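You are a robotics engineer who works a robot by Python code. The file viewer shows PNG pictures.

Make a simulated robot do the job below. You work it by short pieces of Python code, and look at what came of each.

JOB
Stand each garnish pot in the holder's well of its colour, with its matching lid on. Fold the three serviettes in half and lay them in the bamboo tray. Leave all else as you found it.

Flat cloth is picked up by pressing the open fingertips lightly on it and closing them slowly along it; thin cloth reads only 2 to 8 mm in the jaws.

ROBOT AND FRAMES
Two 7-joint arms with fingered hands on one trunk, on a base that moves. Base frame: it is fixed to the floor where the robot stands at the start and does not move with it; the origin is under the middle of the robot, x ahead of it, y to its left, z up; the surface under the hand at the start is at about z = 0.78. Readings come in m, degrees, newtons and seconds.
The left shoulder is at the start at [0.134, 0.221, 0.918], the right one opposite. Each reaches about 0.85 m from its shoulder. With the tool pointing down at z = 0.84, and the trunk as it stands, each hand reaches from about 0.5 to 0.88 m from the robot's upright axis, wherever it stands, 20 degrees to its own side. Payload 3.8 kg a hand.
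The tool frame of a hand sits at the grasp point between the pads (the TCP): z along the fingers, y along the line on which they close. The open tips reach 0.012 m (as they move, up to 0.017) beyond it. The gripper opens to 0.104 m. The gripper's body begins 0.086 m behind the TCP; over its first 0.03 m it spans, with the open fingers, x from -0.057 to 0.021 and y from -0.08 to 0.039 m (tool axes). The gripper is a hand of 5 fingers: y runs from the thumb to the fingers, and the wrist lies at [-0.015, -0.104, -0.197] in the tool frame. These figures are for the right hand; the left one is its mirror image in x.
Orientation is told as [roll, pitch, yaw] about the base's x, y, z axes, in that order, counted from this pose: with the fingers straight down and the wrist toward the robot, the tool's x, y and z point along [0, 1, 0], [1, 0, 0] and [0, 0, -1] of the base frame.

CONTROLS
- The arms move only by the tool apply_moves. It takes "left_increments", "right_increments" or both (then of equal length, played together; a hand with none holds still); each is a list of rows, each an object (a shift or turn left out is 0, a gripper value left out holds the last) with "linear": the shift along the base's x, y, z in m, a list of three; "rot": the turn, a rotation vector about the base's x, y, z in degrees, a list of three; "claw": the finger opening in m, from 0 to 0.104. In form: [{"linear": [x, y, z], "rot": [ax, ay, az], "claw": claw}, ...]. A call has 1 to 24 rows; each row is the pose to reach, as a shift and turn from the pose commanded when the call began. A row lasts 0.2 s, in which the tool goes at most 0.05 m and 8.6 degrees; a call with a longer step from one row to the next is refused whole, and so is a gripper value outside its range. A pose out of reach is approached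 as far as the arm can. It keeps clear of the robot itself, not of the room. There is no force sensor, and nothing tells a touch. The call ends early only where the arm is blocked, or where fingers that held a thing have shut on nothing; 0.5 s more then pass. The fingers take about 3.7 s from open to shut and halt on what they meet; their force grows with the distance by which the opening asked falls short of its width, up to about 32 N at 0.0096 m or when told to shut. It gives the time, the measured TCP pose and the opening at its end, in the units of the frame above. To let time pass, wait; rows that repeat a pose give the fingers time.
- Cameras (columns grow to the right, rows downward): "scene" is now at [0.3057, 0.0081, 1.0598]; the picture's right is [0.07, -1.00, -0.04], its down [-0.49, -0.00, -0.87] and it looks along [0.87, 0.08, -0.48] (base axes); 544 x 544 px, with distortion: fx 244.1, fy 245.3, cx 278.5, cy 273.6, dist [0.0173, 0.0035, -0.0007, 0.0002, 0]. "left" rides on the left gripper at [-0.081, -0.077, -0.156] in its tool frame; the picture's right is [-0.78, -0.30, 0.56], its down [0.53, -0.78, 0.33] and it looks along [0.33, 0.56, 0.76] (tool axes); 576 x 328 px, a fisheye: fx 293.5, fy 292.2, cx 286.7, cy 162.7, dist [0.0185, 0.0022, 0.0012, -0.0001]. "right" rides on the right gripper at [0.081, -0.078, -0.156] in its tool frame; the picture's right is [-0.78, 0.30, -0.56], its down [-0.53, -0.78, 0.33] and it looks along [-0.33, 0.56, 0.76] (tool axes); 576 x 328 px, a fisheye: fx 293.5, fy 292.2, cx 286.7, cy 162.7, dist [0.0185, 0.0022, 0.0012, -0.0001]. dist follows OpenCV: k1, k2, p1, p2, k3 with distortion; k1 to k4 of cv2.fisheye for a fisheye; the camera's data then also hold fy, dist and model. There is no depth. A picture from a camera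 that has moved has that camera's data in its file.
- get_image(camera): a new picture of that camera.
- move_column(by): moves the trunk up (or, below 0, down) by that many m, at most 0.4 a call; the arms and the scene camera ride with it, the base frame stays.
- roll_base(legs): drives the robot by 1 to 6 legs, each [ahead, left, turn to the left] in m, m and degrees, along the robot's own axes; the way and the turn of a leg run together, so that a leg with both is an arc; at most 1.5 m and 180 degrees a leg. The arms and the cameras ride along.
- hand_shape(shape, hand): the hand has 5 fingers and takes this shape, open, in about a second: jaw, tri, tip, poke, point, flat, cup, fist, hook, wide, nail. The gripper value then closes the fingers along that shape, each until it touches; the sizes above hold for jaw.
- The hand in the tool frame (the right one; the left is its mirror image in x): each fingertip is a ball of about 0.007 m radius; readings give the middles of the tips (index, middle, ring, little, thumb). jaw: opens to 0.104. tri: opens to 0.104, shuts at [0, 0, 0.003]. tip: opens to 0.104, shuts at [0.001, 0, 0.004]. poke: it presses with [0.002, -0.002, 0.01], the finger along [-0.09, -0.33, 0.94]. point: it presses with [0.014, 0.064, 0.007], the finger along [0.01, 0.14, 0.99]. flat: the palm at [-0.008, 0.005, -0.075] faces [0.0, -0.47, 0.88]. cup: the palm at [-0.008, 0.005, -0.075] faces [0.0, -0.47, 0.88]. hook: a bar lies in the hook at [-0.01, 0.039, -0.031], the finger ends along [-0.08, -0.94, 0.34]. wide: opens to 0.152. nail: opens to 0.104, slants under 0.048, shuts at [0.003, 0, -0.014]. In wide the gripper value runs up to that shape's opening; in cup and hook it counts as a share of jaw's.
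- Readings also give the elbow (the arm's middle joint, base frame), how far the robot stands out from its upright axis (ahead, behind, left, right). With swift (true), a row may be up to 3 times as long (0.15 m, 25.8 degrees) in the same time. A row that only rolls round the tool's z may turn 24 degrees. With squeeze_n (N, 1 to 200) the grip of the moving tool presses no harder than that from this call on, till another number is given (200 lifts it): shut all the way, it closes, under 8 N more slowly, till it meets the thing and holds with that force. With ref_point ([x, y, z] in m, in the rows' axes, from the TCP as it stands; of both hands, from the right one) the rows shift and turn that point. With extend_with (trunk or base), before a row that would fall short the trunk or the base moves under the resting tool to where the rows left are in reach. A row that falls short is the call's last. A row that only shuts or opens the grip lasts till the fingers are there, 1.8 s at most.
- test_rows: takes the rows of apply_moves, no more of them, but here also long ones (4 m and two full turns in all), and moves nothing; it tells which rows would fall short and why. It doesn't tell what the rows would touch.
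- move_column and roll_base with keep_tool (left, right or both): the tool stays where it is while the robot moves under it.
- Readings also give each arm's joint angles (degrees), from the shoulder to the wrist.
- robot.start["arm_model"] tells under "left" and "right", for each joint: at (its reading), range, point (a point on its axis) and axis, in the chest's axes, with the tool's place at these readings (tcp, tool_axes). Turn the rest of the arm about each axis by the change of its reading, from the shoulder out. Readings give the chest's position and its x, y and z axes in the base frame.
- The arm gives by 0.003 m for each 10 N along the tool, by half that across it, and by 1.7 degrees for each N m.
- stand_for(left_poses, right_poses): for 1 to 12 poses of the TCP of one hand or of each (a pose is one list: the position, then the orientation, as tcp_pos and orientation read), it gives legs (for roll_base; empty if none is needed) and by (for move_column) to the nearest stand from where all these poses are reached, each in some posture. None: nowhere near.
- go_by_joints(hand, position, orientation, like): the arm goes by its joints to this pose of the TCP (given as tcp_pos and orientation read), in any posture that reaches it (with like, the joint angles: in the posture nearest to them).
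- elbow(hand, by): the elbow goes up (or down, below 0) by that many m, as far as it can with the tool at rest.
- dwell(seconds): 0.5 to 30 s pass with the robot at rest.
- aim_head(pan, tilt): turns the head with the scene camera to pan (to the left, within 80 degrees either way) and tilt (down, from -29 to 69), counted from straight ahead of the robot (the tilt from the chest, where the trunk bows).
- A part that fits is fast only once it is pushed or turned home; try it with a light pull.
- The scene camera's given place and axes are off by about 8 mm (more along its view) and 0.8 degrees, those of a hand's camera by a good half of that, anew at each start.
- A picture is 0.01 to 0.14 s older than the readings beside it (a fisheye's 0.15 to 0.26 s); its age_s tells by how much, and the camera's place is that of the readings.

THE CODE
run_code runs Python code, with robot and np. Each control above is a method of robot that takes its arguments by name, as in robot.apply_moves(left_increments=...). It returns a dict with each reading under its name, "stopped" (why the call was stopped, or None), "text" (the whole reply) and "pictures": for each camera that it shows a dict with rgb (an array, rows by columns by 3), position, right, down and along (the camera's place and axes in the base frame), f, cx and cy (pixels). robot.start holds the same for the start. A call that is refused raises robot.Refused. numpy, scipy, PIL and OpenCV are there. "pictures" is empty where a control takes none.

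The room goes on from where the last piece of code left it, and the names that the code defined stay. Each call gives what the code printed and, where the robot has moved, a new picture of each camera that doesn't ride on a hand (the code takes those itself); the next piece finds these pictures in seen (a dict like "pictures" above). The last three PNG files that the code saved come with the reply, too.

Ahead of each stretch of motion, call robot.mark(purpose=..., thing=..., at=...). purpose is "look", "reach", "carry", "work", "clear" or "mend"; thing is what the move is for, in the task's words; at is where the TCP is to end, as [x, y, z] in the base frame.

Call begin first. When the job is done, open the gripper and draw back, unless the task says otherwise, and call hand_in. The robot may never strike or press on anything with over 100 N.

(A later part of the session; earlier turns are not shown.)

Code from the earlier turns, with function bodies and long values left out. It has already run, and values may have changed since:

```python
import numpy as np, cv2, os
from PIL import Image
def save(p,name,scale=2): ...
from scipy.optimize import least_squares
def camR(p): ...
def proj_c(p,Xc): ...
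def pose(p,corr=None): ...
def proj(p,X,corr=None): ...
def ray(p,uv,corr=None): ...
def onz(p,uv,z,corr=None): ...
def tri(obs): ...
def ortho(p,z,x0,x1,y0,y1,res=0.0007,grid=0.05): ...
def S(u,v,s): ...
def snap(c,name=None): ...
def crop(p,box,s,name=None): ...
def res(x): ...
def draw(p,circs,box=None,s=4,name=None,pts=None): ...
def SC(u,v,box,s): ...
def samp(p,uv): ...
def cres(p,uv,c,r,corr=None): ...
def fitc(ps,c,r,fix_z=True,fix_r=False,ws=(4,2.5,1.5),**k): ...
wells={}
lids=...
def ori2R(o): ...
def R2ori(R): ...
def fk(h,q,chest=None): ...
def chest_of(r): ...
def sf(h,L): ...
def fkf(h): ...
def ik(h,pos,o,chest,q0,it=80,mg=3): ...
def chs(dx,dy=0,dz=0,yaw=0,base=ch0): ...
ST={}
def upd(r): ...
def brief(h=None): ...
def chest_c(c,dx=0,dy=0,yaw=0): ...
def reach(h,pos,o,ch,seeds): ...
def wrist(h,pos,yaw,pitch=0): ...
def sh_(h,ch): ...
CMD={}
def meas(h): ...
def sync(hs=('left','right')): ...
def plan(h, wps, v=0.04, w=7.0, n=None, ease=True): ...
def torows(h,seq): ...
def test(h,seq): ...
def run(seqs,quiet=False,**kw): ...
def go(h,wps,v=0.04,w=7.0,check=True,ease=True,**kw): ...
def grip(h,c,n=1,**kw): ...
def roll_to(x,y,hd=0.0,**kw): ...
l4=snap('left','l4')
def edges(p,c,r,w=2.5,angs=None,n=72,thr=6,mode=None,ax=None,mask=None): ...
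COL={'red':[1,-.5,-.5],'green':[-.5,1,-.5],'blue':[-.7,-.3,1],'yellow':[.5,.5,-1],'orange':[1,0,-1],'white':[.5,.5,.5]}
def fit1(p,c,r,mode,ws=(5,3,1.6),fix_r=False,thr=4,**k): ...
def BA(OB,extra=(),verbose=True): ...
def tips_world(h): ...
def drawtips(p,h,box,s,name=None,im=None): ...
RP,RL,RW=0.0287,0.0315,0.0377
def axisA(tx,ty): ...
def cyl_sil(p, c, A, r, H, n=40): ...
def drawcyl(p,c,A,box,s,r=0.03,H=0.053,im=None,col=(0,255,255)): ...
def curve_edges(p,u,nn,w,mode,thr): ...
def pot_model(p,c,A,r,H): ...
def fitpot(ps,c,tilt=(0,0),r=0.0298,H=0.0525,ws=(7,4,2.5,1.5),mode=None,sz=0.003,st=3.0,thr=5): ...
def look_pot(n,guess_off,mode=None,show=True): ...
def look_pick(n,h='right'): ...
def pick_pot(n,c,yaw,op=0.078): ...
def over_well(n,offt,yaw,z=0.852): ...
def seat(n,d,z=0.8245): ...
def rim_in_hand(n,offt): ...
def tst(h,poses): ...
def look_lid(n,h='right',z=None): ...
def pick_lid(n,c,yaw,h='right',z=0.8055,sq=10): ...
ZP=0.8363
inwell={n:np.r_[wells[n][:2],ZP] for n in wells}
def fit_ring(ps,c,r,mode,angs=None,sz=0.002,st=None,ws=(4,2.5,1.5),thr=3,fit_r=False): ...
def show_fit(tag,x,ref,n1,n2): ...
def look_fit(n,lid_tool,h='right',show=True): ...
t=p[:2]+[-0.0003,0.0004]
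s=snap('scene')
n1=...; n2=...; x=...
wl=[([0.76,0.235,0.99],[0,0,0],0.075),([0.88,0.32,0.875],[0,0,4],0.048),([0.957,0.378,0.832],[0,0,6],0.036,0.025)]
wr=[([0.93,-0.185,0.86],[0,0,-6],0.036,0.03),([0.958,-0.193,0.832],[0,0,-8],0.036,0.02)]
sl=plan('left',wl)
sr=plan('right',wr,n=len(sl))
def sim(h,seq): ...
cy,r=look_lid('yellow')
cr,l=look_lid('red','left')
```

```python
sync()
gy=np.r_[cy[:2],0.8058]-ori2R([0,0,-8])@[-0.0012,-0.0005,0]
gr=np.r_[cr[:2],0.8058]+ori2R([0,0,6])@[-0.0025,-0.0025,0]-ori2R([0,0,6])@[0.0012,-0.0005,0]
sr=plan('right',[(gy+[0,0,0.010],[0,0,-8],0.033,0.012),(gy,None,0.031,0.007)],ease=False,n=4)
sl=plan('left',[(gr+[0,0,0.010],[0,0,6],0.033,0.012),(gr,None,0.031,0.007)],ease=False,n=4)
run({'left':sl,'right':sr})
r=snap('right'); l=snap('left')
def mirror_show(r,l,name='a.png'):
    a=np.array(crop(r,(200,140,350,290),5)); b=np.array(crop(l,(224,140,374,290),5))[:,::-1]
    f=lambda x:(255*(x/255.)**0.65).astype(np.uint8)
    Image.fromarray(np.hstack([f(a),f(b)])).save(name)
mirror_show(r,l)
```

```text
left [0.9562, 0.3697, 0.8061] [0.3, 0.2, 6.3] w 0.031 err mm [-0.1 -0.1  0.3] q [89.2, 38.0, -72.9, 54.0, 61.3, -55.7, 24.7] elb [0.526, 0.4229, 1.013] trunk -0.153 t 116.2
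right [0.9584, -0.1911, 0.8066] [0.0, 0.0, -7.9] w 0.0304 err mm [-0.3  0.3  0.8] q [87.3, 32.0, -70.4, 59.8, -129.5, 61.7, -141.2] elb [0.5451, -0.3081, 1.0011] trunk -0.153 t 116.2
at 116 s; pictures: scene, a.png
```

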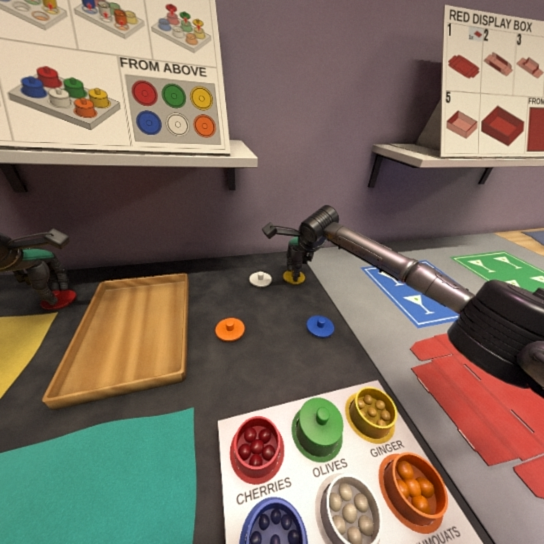

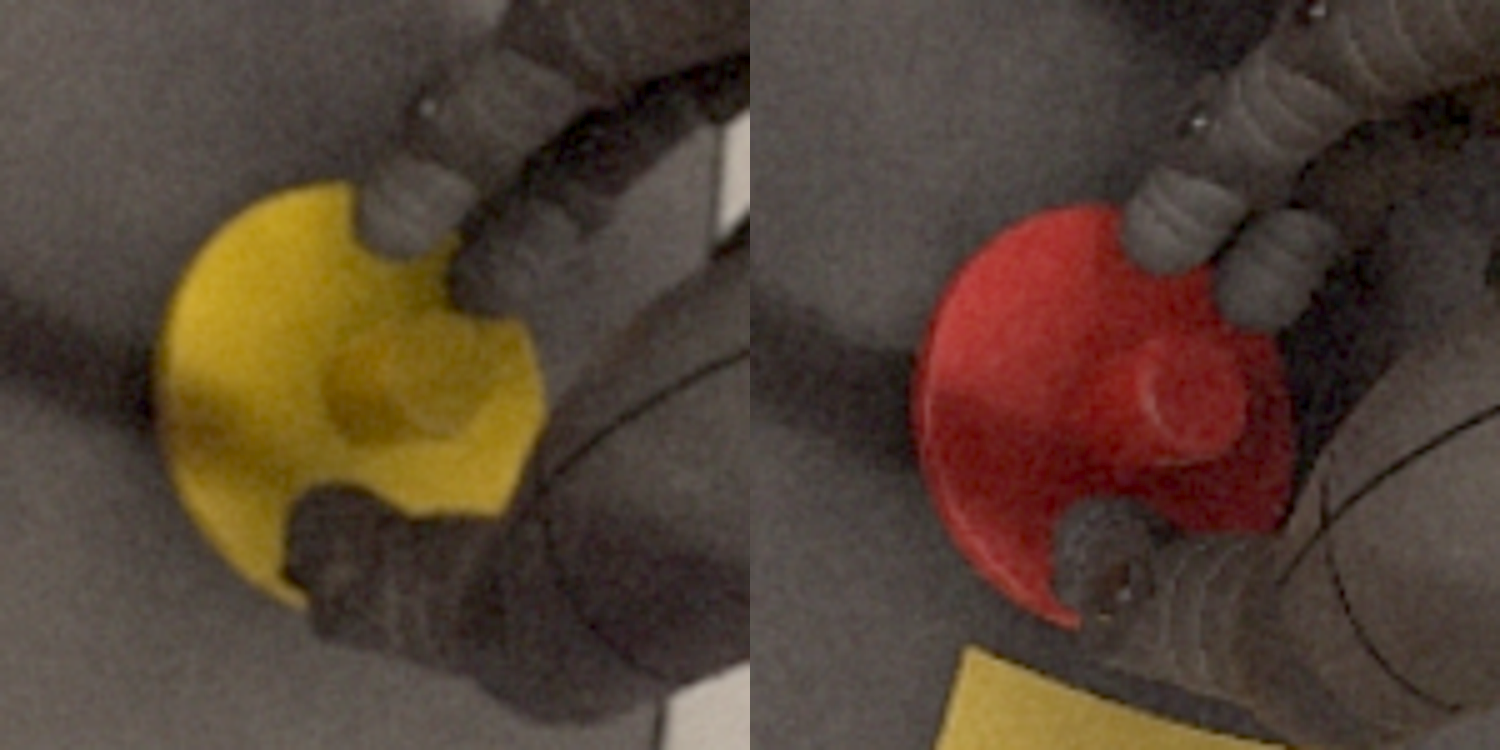

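```python
gr=gr+[0,-0.0007,-0.002]
run({'left':[(gr,CMD['left'][1],0.028)],'right':[(gy,CMD['right'][1],0.028)]})
run({'left':[(gr,CMD['left'][1],0.0)],'right':[(gy,CMD['right'][1],0.0)]},squeeze_n=10)
print(ST['left_fingertips'],ST['right_fingertips'])
r=snap('right'); l=snap('left'); mirror_show(r,l)
LT={}
for h,n,p in(('right','yellow',r),('left','red',l)):
    p_,R_=meas(h); x,n1,n2,D=fit_ring([p],np.r_[p_[:2],0.7905],0.0304,-np.array(COL[n]),sz=0.0001,ws=(7,4,2.5,1.5)); LT[n]=R_.T@(x[:3]-p_); print(n,np.round(LT[n]*1e3,1),n1,n2)
```

```text
left [0.9562, 0.3688, 0.8044] [0.3, 0.2, 6.3] w 0.0266 err mm [-0.1 -0.3  0.6] q [89.1, 38.0, -72.9, 54.1, 61.1, -55.6, 24.9] elb [0.526, 0.4231, 1.012] trunk -0.153 t 116.9
right [0.9583, -0.1917, 0.8053] [0.0, 0.2, -7.9] w 0.0267 err mm [-0.4 -0.3 -0.5] q [87.2, 32.0, -70.4, 59.8, -129.4, 61.7, -141.2] elb [0.5451, -0.3081, 1.0011] trunk -0.153 t 116.9
left [0.9561, 0.3689, 0.8043] [0.3, 0.2, 6.3] w 0.0091 err mm [-0.2 -0.2  0.5] q [89.1, 37.9, -72.9, 54.0, 61.1, -55.5, 24.9] elb [0.526, 0.4218, 1.0121] trunk -0.153 t 118.6
right [0.9585, -0.1916, 0.8064] [0.0, 0.1, -7.9] w 0.0093 err mm [-0.2 -0.2  0.6] q [87.3, 32.0, -70.4, 59.8, -129.4, 61.8, -141.3] elb [0.5451, -0.3081, 1.0011] trunk -0.153 t 118.6
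[[-0.0095, 0.006, 0.0036], [0.0085, 0.0104, 0.0033], [0.0261, -0.0069, -0.0598], [0.036, -0.0077, -0.066], [-0.0011, -0.0158, 0.0029]] [[0.0086, 0.0114, 0.0037], [-0.0077, 0.0122, 0.0038], [-0.0246, -0.0064, -0.0616], [-0.0355, -0.0082, -0.0672], [0.0005, -0.0124, 0.0033]]
yellow [ 1.2 -0.7 15.9] 27 44
red [ 2.9 -0.7 13.8] 35 48
at 119 s; pictures: scene, a.png
```

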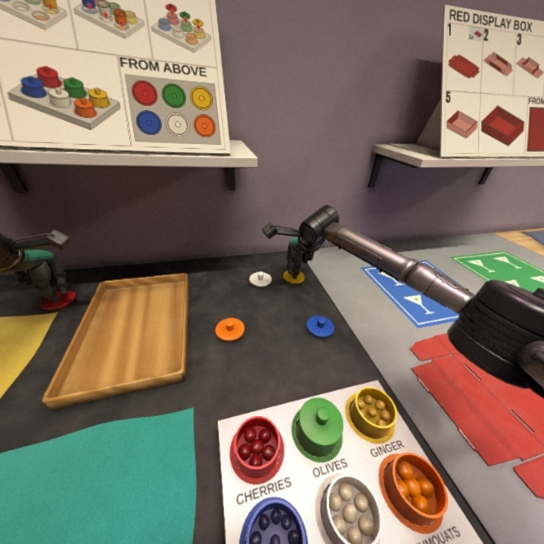

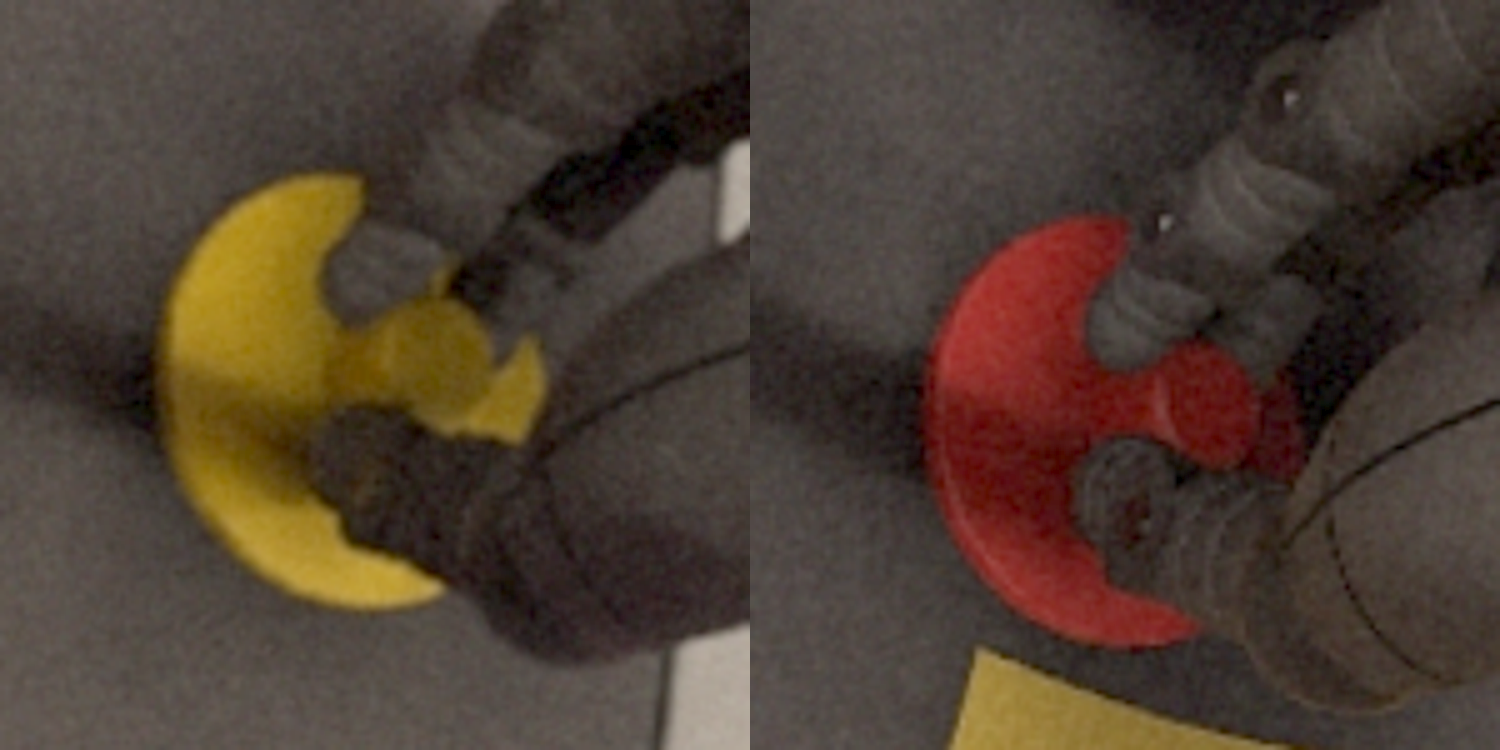

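```python
robot.mark(purpose="carry", thing="yellow lid and red lid", at=[0.560,-0.195,0.856])
wr=[(gy+[0,0,0.012],None,None,0.01),(gy+[-0.03,0.002,0.05],None,None,0.025),([0.704,-0.174,0.895],[0,0,22],None,0.04)]
wl=[(gr+[0,0,0.012],None,None,0.01),(gr+[-0.025,-0.012,0.048],None,None,0.025),([0.79,0.21,0.90],[0,0,-18],None,0.04)]
sr=plan('right',wr); sl=plan('left',wl,n=len(sr)); print([float(x[1]) for x in sim('left',sl)])
assert test('left',sl) and test('right',sr)
run({'left':sl,'right':sr})
roll_to(ST['robot x, y, heading'][0]-0.145,ST['robot x, y, heading'][1]-0.02,ST['robot x, y, heading'][2])
o_,r,s=look_fit('yellow',LT['yellow'])
```

```text
[0.427, 0.428, 0.438, 0.452, 0.462, 0.472, 0.48, 0.487, 0.491, 0.494, 0.494]
every row is in reach
every row is in reach
left [0.7897, 0.2103, 0.9005] [0.4, 0.3, -17.9] w 0.0093 err mm [-0.3  0.3  0.5] q [92.9, 55.4, -71.6, 108.7, 66.2, -70.5, 35.2] elb [0.472, 0.489, 1.0389] trunk -0.153 t 121.3
right [0.7039, -0.1738, 0.895] [-0.3, -0.1, 21.7] w 0.0092 err mm [-0.1  0.2  0. ] q [82.4, 77.0, -62.1, 128.1, -108.2, 66.1, -148.7] elb [0.3821, -0.4571, 1.045] trunk -0.153 t 121.3
left [0.6459, 0.19, 0.9003] [0.3, 0.3, -18.0] w 0.0097 tri q [92.9, 55.4, -71.6, 108.6, 66.3, -70.4, 35.2] elb [0.3279, 0.469, 1.038]
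right [0.5587, -0.1945, 0.8948] [-0.1, 0.1, 21.6] w 0.0092 tri q [82.4, 77.0, -62.1, 127.9, -107.9, 66.2, -148.8] elb [0.2359, -0.4759, 1.045]
base [0.0645, 0.0238, 0.3] chest [0.1051, 0.0226, 1.0743] pitch 13.9 trunk [-0.152, 0.304] out [0.64, 0.36, 0.52, 0.57] t 123.3 stopped None
right lid [-2.  -0.2 42.6] 28 pot [ 0.4 -1. ] 38 lid-pot [-2.4  0.9]
scene lid [-2.3  1.5 42.6] 47 pot [ 0.5 -0.8] 37 lid-pot [-2.8  2.3]
lid both [-0.8 -0.3 41.4] tilt [-4.  -0.5] r 30.4 70 104
at 123 s; pictures: scene, a.png
```

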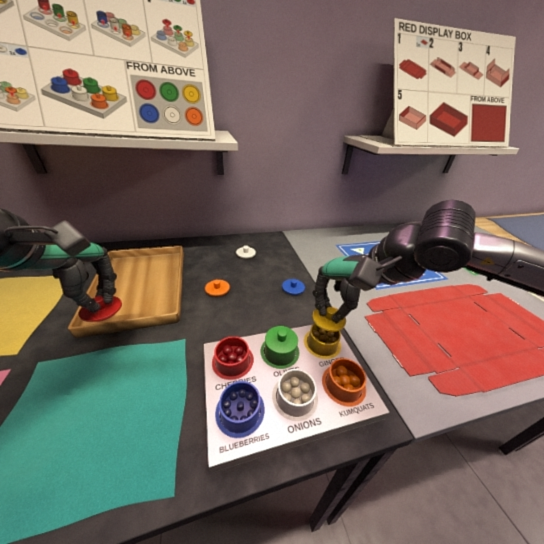

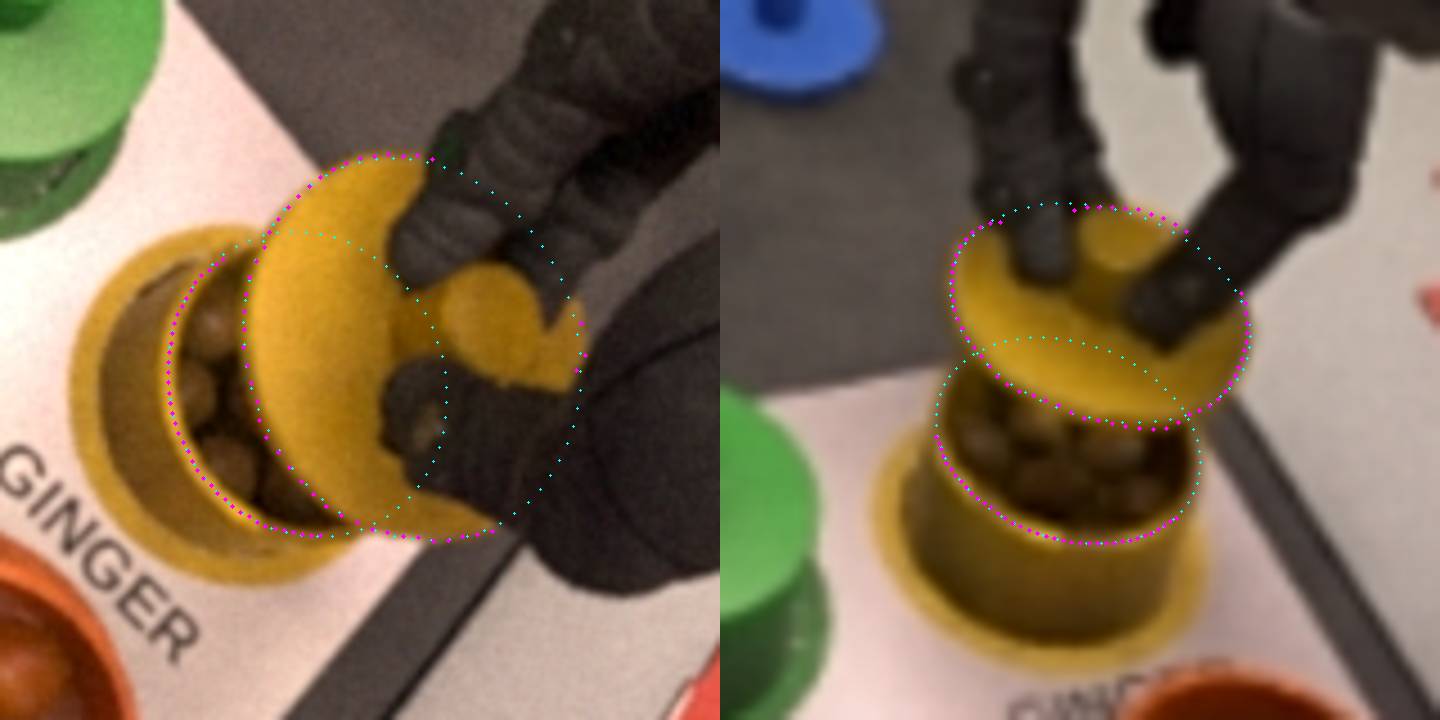

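```python
def fit_ring(ps,c,r,mode,angs=None,sz=0.002,st=None,ws=(4,2.5,1.5),thr=3,fit_r=False,thick=0.0):
    x=np.r_[c,0,0,r].astype(float); c0=np.array(c,float)
    for w in ws:
        D=[]
        for p in ps:
            t_=pose(p)[1]; a0=np.arctan2(t_[1]-c0[1],t_[0]-c0[0]); da=np.radians(np.linspace(-180,175,72) if angs is None else angs); a=a0+da
            dz=-thick*(np.cos(da)>r/np.linalg.norm((t_-c0)[:2]))[:,None]*np.array([0,0,1.])
            A=axisA(*x[3:5]); N=np.c_[np.cos(a),np.sin(a),0*a]; T=np.c_[-np.sin(a),np.cos(a),0*a]; X=x[5]*N+dz
            u=proj(p,x[:3]+X@A.T); t=proj(p,x[:3]+(X+1e-4*T)@A.T)-u; t/=np.linalg.norm(t,axis=1)[:,None]; nn=np.c_[t[:,1],-t[:,0]]
            nn*=np.sign(((proj(p,x[:3]+(X+1e-4*N)@A.T)-u)*nn).sum(1))[:,None]
            e,ok=curve_edges(p,u,nn,max(1.2,w*(0.6 if p['cam']=='scene' else 1)),mode,thr); D.append((p,N[ok],e[ok],nn[ok],dz[ok]))
        def f(x):
            A=axisA(*x[3:5]); return np.concatenate([((proj(p,x[:3]+(x[5]*N+dz)@A.T)-e)*nn).sum(1) for p,N,e,nn,dz in D if len(N)]+[[(x[2]-c0[2])/sz*0.4,(x[5]-r)/(0.002 if fit_r else 1e-5)*0.4],x[3:5]/np.radians(st or 0.01)*0.4])
        n=sum(len(d[1]) for d in D)
        def loss(z):
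            rho=np.array([np.log1p(z),1/(1+z),-1/(1+z)**2]); rho[:,n:]=np.array([z[n:],np.ones(4),np.zeros(4)]); return rho
        so=least_squares(f,x,x_scale=[.001,.001,.001,.02,.02,.001],loss=loss,f_scale=max(0.35,w/4)); x=so.x
    return x,int((np.abs(so.fun[:n])<0.5).sum()),n,D
def look_fit(n,lid_tool,h='right',thick=0.0035,imgs=None):
    r,s=imgs or (snap(h),snap('scene')); p_,R_=meas(h); lt=p_+R_@lid_tool; m=-np.array(COL[n]) if n!='white' else None; res_={}
    for p in(r,s):
        xl,n1,n2,Dl=fit_ring([p],lt,0.0303,m,sz=0.0001,thick=thick)
        xp,n3,n4,Dp=fit_ring([p],inwell[n],0.0285,'ridge',angs=np.linspace(-70,70,40),sz=0.0001,ws=(4,2,1.3))
        print(p['cam'],'lid',np.round((xl[:3]-inwell[n])*1e3,1),n1,'pot',np.round((xp[:2]-inwell[n][:2])*1e3,1),n3,'lid-pot',np.round((xl-xp)[:2]*1e3,1))
        u=proj(p,(lt+inwell[n])/2)[0].astype(int); hw,sc=(40,9) if p['cam']=='scene' else (80,4.5)
        res_[p['cam']]=(xl,xp,draw(p,[(xp[:3],xp[5]),(xl[:3],xl[5]),(xl[:3]+[0,0,0.017],0.008)],(u[0]-hw,u[1]-hw,u[0]+hw,u[1]+hw),sc,pts=np.r_[Dl[0][2],Dp[0][2]]))
    x,n1,n2,D=fit_ring([r,s],lt,0.0303,m,sz=0.003,st=4,thick=thick); show_fit('lid both',x,inwell[n],n1,n2)
    Image.fromarray(np.hstack([v[2] for v in res_.values()])).save('a.png'); return res_,r,s
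o_,r,s=look_fit('yellow',LT['yellow'],imgs=(r,s))
d=np.mean([(v[0]-v[1])[:2] for v in o_.values()],0); print(d)
p,R=CMD['right']
go('right',[(np.r_[p[:2]-d,0.866],None,None,0.014)])
o_,r,s=look_fit('yellow',LT['yellow'])
```

```text
right lid [-0.8 -0.7 42.7] 32 pot [ 0.4 -1. ] 38 lid-pot [-1.2  0.3]
scene lid [-0.   0.  42.6] 49 pot [ 0.5 -0.8] 37 lid-pot [-0.5  0.8]
lid both [-0.7 -0.5 42.7] tilt [-0.9 -1.6] r 30.3 70 102
[-0.0009  0.0005]
right [0.5589, -0.1948, 0.8663] [-0.1, 0.1, 21.6] w 0.0095 err mm [-0.7  0.2  0.3] q [79.1, 77.3, -64.0, 128.0, -111.8, 62.5, -148.0] elb [0.2331, -0.4771, 1.039] trunk -0.152 t 124.3
right lid [-0.1 -1.2 14.1] 29 pot [-0.4  1.5] 11 lid-pot [ 0.4 -2.7]
scene lid [ 0.7 -1.4 14.1] 54 pot [-3.  -1.8] 29 lid-pot [3.7 0.4]
lid both [-0.5 -1.  15. ] tilt [-0.3 -1.1] r 30.3 84 103
at 124 s; pictures: scene, a.png
```

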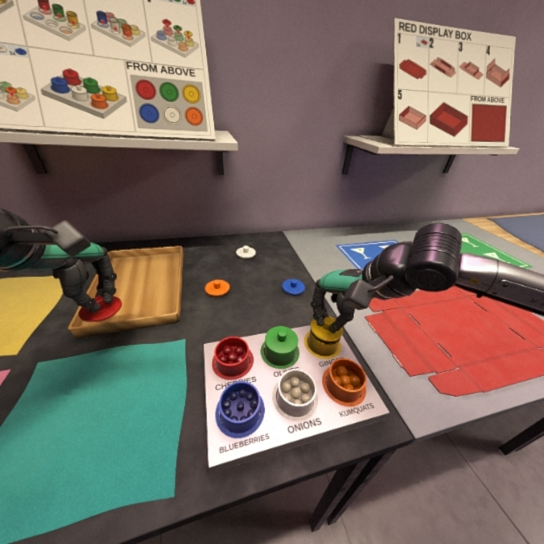

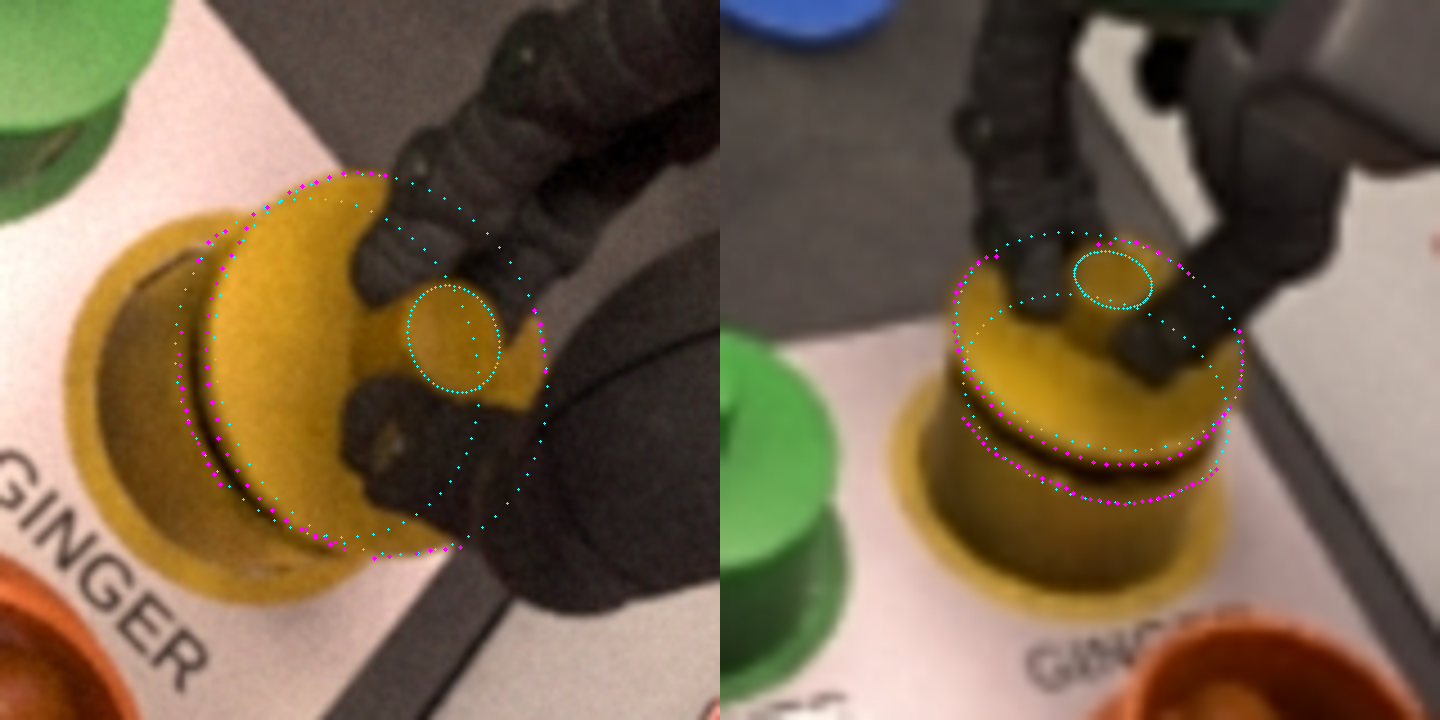

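```python
def set_lid(n,d,h='right',zc=0.8562,press=0.003):
    p,R=CMD[h]; t=p[:2]+d; e0=meas(h)[0][2]-p[2]
    robot.mark(purpose="work", thing=n+" lid (set on and press)", at=[t[0],t[1],zc])
    go(h,[(np.r_[t,zc-press-e0],None,None,0.0035)],ease=False)
    r=snap(h); s=snap('scene'); u=proj(s,inwell[n])[0].astype(int)
    Image.fromarray(np.hstack([np.array(crop(r,(185,155,335,305) if h=='right' else (240,155,390,305),4.8)),np.array(crop(s,(u[0]-40,u[1]-35,u[0]+40,u[1]+45),9))])).save('b.png')
    print('stopped at z',ST[h+'_tcp_pos'][2],'expected',zc,ST[h+'_fingertips']); return t,abs(ST[h+'_tcp_pos'][2]-zc)
t,dz=set_lid('yellow',np.array([0.0002,0.0003]))
```

```text
right [0.5594, -0.1947, 0.8559] [-0.2, -0.1, 21.5] w 0.0096 err mm [-0.4  0.   3. ] q [77.9, 77.3, -64.7, 127.9, -113.5, 61.0, -147.6] elb [0.233, -0.477, 1.037] trunk -0.152 t 125.3
stopped at z 0.8559 expected 0.8562 [[0.0086, 0.0114, 0.0037], [-0.0077, 0.0122, 0.0038], [-0.0251, -0.0038, -0.0666], [-0.0369, -0.0063, -0.0702], [0.0005, -0.0124, 0.0033]]
at 125 s; pictures: scene, b.png
```

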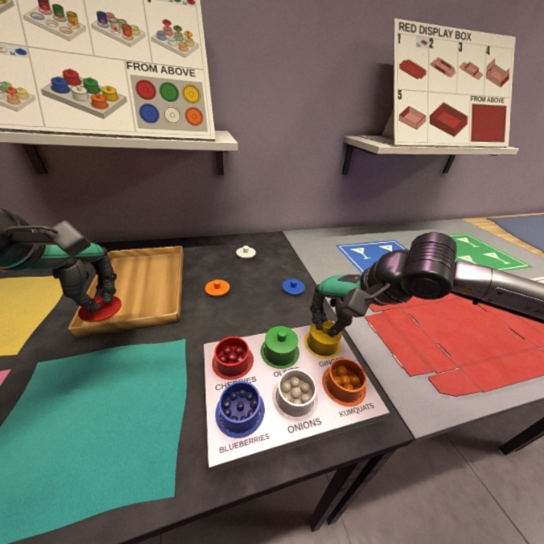

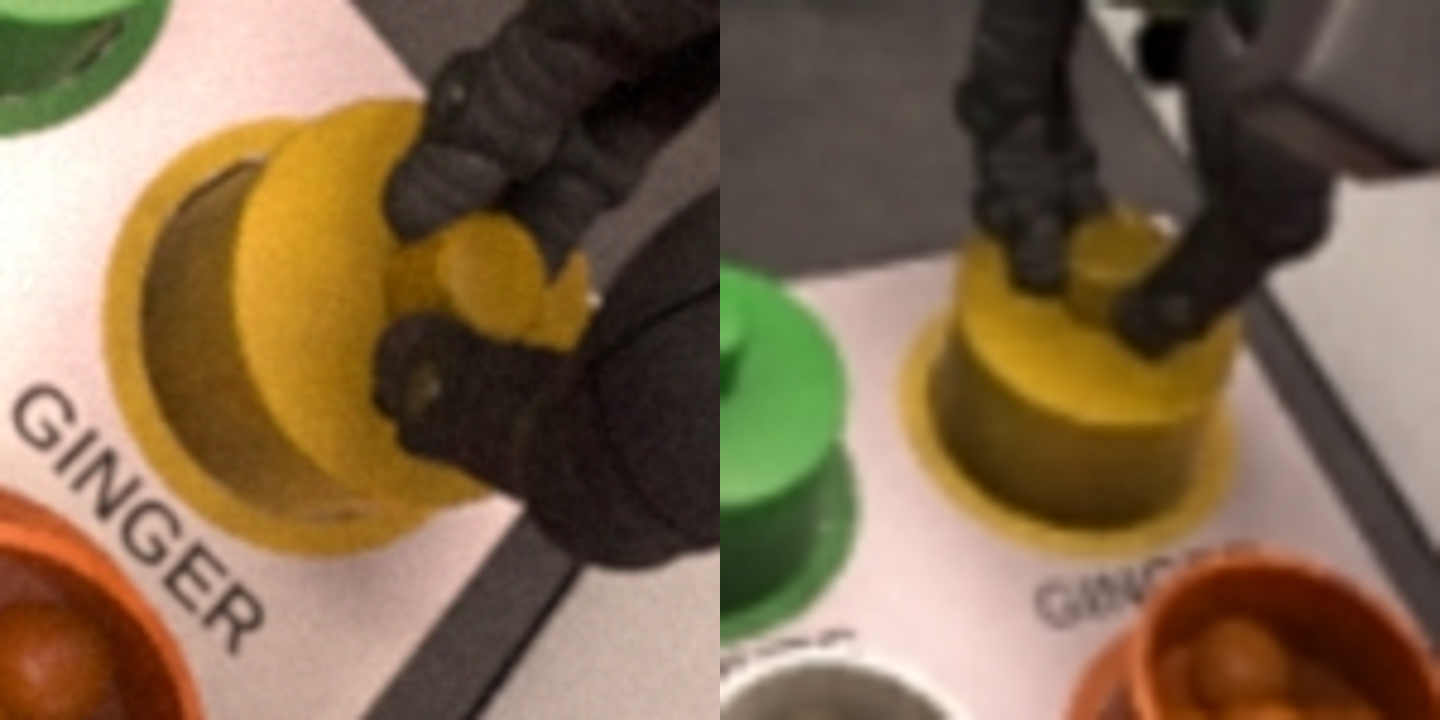

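```python
def release_lid(n,t,h='right'):
    robot.mark(purpose="clear", thing=n+" lid", at=[t[0],t[1],0.88])
    p,R=CMD[h]; q=p+[0,0,0.0022]; run({h:[(q,R,None),(q,R,0.032)]})
release_lid('yellow',t)
robot.mark(purpose="carry", thing="red lid", at=[0.555,-0.014,0.856])
wr=[(np.r_[t,0.882],None,0.036,0.02),([0.64,-0.196,0.89],[0,0,16],0.036,0.04),([0.74,-0.197,0.865],[0,0,8],0.036,0.035),([0.765,-0.197,0.832],[0,0,6],0.036,0.02)]
tl=np.r_[inwell['red'][:2]-(ori2R([0,0,-35])@LT['red'])[:2],0.893]
sr=plan('right',wr); sl=plan('left',[(tl,[0,0,-35],None)],n=len(sr))
assert test('left',sl) and test('right',sr)
run({'left':sl,'right':sr})
o_,r,s=look_fit('red',LT['red'],'left')
```

```text
right [0.5598, -0.1946, 0.8558] [-0.2, 0.1, 21.6] w 0.0318 err mm [0.  0.1 0.7] q [77.9, 77.2, -64.7, 127.8, -113.4, 61.2, -147.7] elb [0.233, -0.477, 1.037] trunk -0.152 t 127.9
every row is in reach
every row is in reach
left [0.5533, -0.0173, 0.8935] [0.1, 0.2, -34.8] w 0.0084 err mm [-0.3 -0.4  0.5] q [93.7, 30.5, -75.6, 114.7, 58.7, -76.8, 47.9] elb [0.404, 0.3692, 1.026] trunk -0.152 t 130.4
right [0.7649, -0.1966, 0.8322] [0.0, -0.1, 6.1] w 0.0347 err mm [-0.1  0.4  0.2] q [85.6, 42.5, -68.2, 78.0, -122.6, 63.0, -150.3] elb [0.3709, -0.3738, 1.0028] trunk -0.152 t 130.4
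left lid [ 1.9  1.  43.4] 35 pot [-0.6  3.5] 9 lid-pot [ 2.5 -2.6]
scene lid [-0.   1.8 43.4] 11 pot [-0.6  1.1] 37 lid-pot [0.5 0.7]
lid both [ 1.5  0.8 43.7] tilt [ 3.6 -1.6] r 30.3 55 74
at 130 s; pictures: scene, a.png
```

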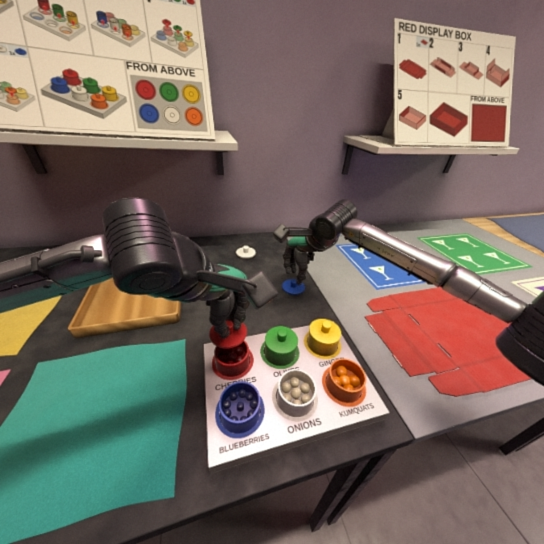

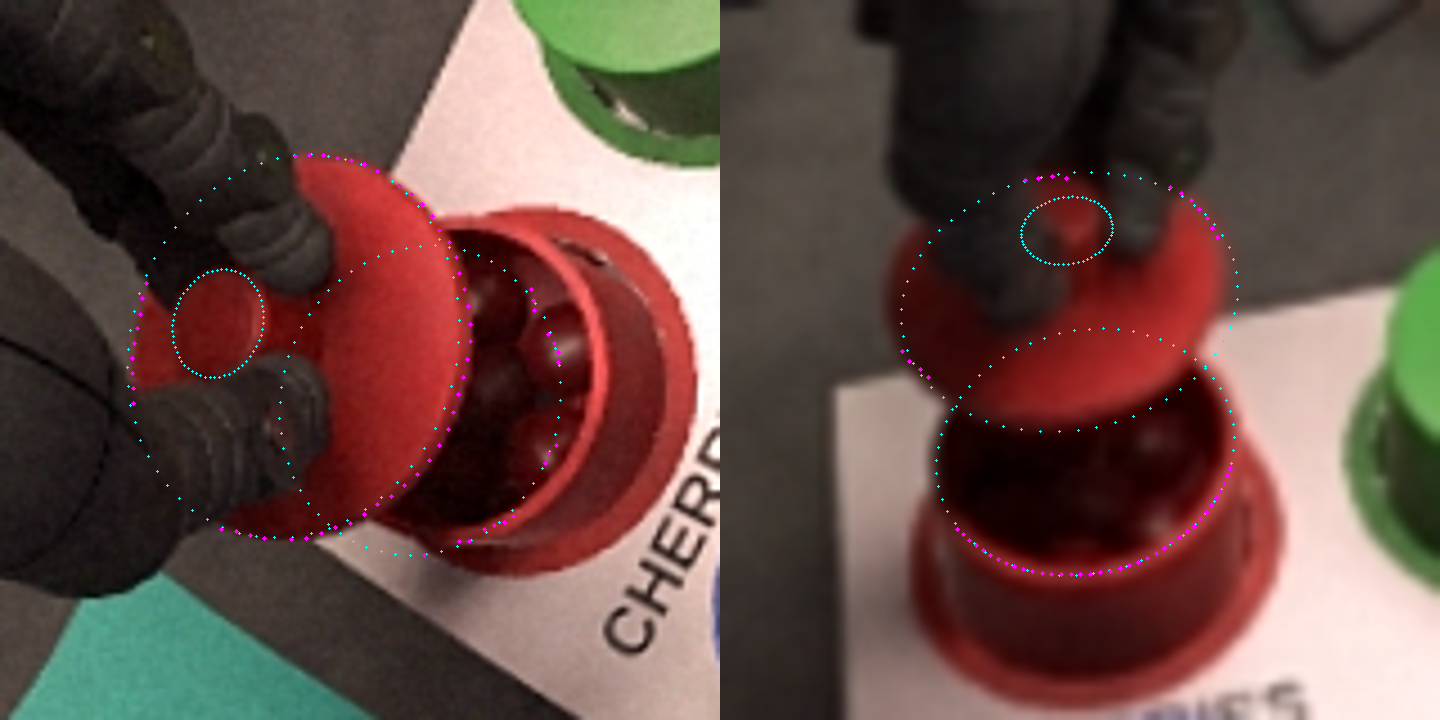

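```python
def refit(n,h,r,s,lid_tool,dpot_hand,dlid_scene,thick=0.0035,rl=0.0303):
    p_,R_=meas(h); lt=p_+R_@lid_tool; m=-np.array(COL[n]) if n!='white' else None; res_={}
    for p in(r,s):
        sc_=p['cam']=='scene'
        xl,n1,n2,Dl=fit_ring([p],lt+(dlid_scene if sc_ else 0),rl,m,sz=0.0001,thick=thick,ws=(5,3,1.5))
        xp,n3,n4,Dp=fit_ring([p],inwell[n]+(0 if sc_ else dpot_hand),0.0285,'ridge',angs=np.linspace(-95,95,50),sz=0.0001,ws=(4,2,1.3))
        print(p['cam'],'lid',np.round((xl[:3]-inwell[n])*1e3,1),n1,'pot',np.round((xp[:3]-inwell[n])*1e3,1),n3,'lid-pot',np.round((xl-xp)[:3]*1e3,1),'view',np.round((inwell[n]-pose(p)[1])[:2]/(pose(p)[1][2]-ZP),2))
        u=proj(p,(lt+inwell[n])/2)[0].astype(int); hw,sc=(40,9) if sc_ else (80,4.5)
        res_[p['cam']]=(xl,xp,draw(p,[(xp[:3],xp[5]),(xl[:3],xl[5]),(xl[:3]+[0,0,0.017],0.008)],(u[0]-hw,u[1]-hw,u[0]+hw,u[1]+hw),sc,pts=np.r_[Dl[0][2],Dp[0][2]]))
    Image.fromarray(np.hstack([v[2] for v in res_.values()])).save('a.png'); return res_
u=proj(r,inwell['red'])[0]+[8,-4.5]; dp=onz(r,u,ZP)-inwell['red']; print(dp)
o_=refit('red','left',r,s,LT['red'],dp,np.array([0.003,0.004,0]))
for n,c,rr,md in(('red ring',wells['red']+dp,RW,-np.array(COL['red'])),('green lid',inwell['green']+[0,0,0.004]+dp,0.0303,-np.array(COL['green'])),('blue pot',inwell['blue']+dp,0.0285,'ridge')):
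    x,n1,n2,D=fit_ring([r],c,rr,md,sz=0.0001,fit_r=True); show_fit(n,x,c-dp,n1,n2)
```

```text
[-0.0044 -0.0065  0.    ]
left lid [ 1.9  1.  43.4] 36 pot [-4.7 -3.1 -0. ] 41 lid-pot [ 6.6  4.1 43.4] view [0.52 0.13]
scene lid [ 5.3  4.1 43.4] 46 pot [-0.6  1.1  0. ] 36 lid-pot [ 5.9  3.  43.4] view [ 0.76 -0.03]
red ring [-3.7 -4.6  0. ] tilt [-0.  0.] r 37.7 46 53
green lid [-2.8 -5.   0. ] tilt [-0.  0.] r 31.0 63 70
blue pot [-4.6 -3.9 -0. ] tilt [-0.  0.] r 28.3 68 72
at 130 s; pictures: a.png
```

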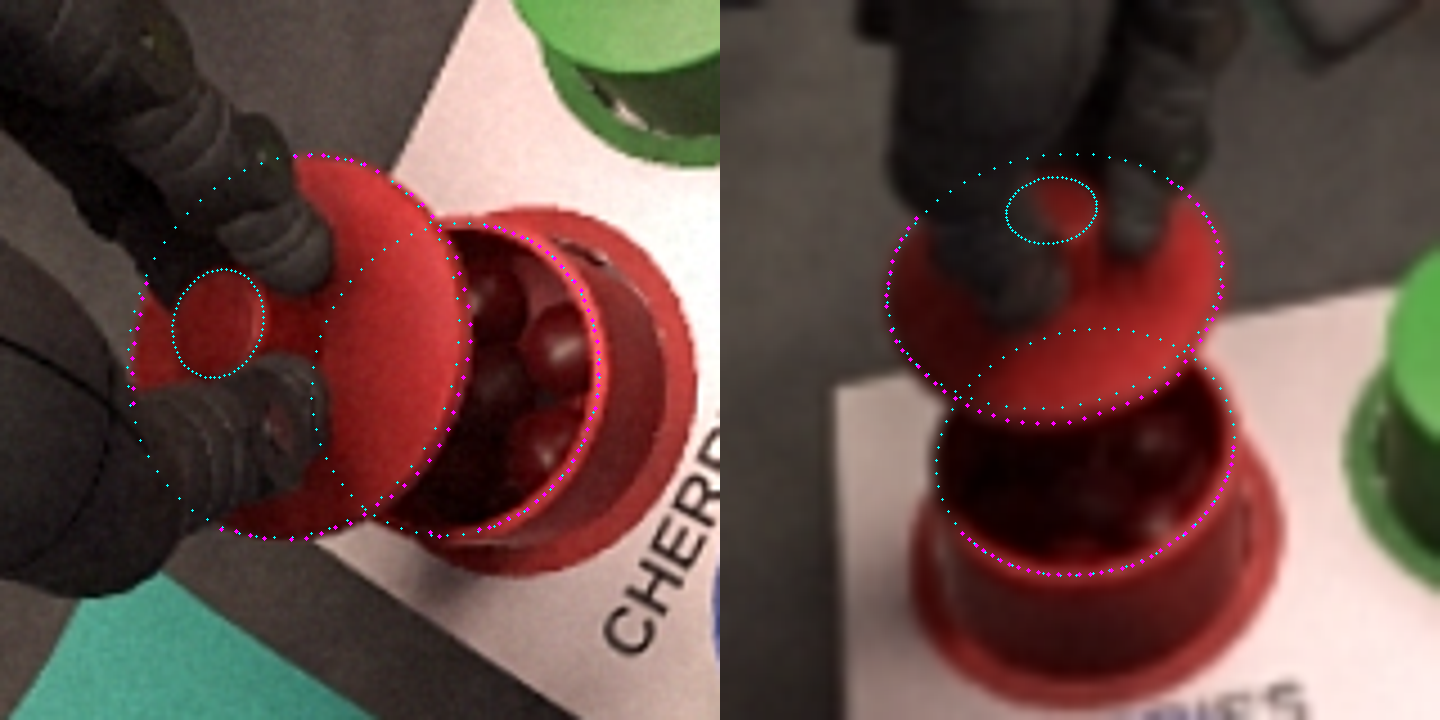

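```python
x,n1,n2,D=fit_ring([r],o_['left'][0][:3],0.0303,-np.array(COL['red']),sz=0.0001,fit_r=True,thick=0.0035); show_fit('held red',x,inwell['red'],n1,n2)
x,n1,n2,D=fit_ring([r],inwell['green']+[-0.003,-0.005,0.004],0.0303,-np.array(COL['green']),sz=0.0001,fit_r=True,thick=0.0035); show_fit('green',x,inwell['green'],n1,n2)
for nm in ['green','orange']:
    x,n1,n2,D=fit_ring([l4],lids[nm]+[0,-0.003,0.0016],0.0303,-np.array(COL[nm]),sz=0.0001,fit_r=True,thick=0.0035); show_fit(nm+' l4',x,lids[nm],n1,n2)
pot_l=o_['left'][1][:3].copy(); pot_s=o_['scene'][1][:3].copy()
p,R=CMD['left']
go('left',[(np.r_[p[:2]-[0.0062,0.0036],0.866],None,None,0.014)])
o_=refit('red','left',snap('left'),snap('scene'),LT['red'],pot_l-inwell['red'],np.array([0.005,0.004,0]))
print('vs earlier pot',np.round((o_['left'][0][:3]-pot_l)*1e3,1),np.round((o_['scene'][0][:3]-pot_s)*1e3,1))
```

```text
held red [ 1.6  0.6 43.4] tilt [0. 0.] r 29.9 37 49
green [-2.1 -5.4  4. ] tilt [ 0. -0.] r 30.5 69 70
green l4 [-0.5 -1.5  1.6] tilt [ 0. -0.] r 30.6 72 72
orange l4 [-0.  -2.   1.6] tilt [ 0. -0.] r 30.5 72 72
left [0.5464, -0.0205, 0.8664] [0.0, 0.2, -34.8] w 0.0086 err mm [-1.   0.   0.4] q [92.0, 30.8, -78.6, 115.9, 55.3, -74.6, 50.0] elb [0.4021, 0.37, 1.016] trunk -0.152 t 131.4
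left lid [-4.3 -2.3 16.3] 28 pot [-5.7 -2.6 -0. ] 26 lid-pot [ 1.4  0.2 16.3] view [0.63 0.16]
scene lid [-0.6  1.2 16.3] 37 pot [-0.5 -3.3 -0. ] 25 lid-pot [-0.2  4.5 16.3] view [ 0.77 -0.03]
vs earlier pot [ 0.5  0.8 16.3] [-0.1  0.1 16.3]
at 131 s; pictures: scene, a.png
```

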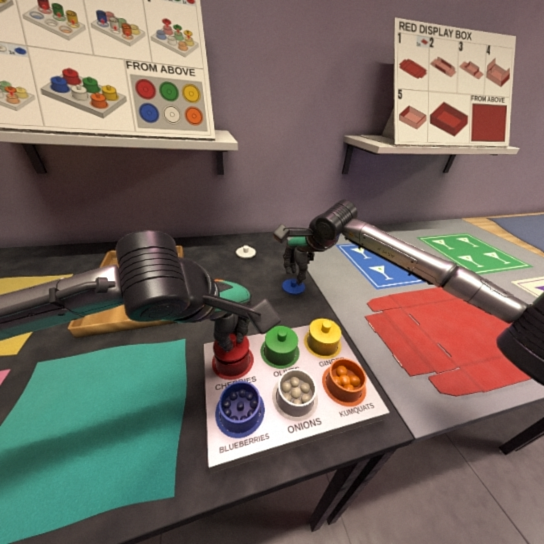

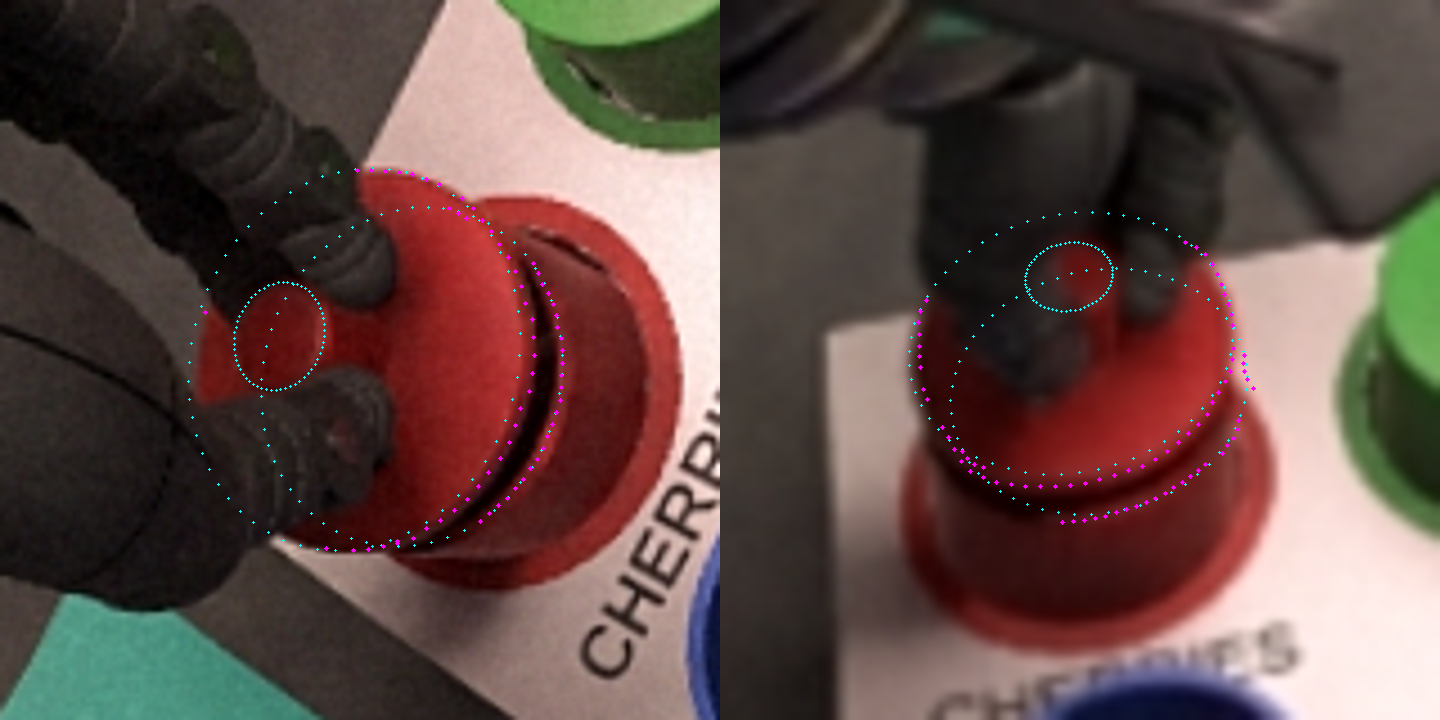

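```python
t,dz=set_lid('red',np.array([0.0,-0.0003]),'left',zc=0.8538)
```

```text
left [0.5468, -0.0216, 0.8552] [0.0, -0.1, -34.8] w 0.0104 err mm [-0.6 -0.8  4.8] q [90.7, 30.7, -79.4, 115.7, 53.5, -73.5, 50.3] elb [0.401, 0.3697, 1.01] trunk -0.152 t 132.9
stopped at z 0.8552 expected 0.8538 [[-0.0085, 0.0064, 0.0032], [0.0101, 0.0104, 0.0029], [0.0246, -0.004, -0.0664], [0.0368, -0.0059, -0.0714], [-0.0001, -0.0137, 0.0025]]
at 133 s; pictures: scene, b.png
```

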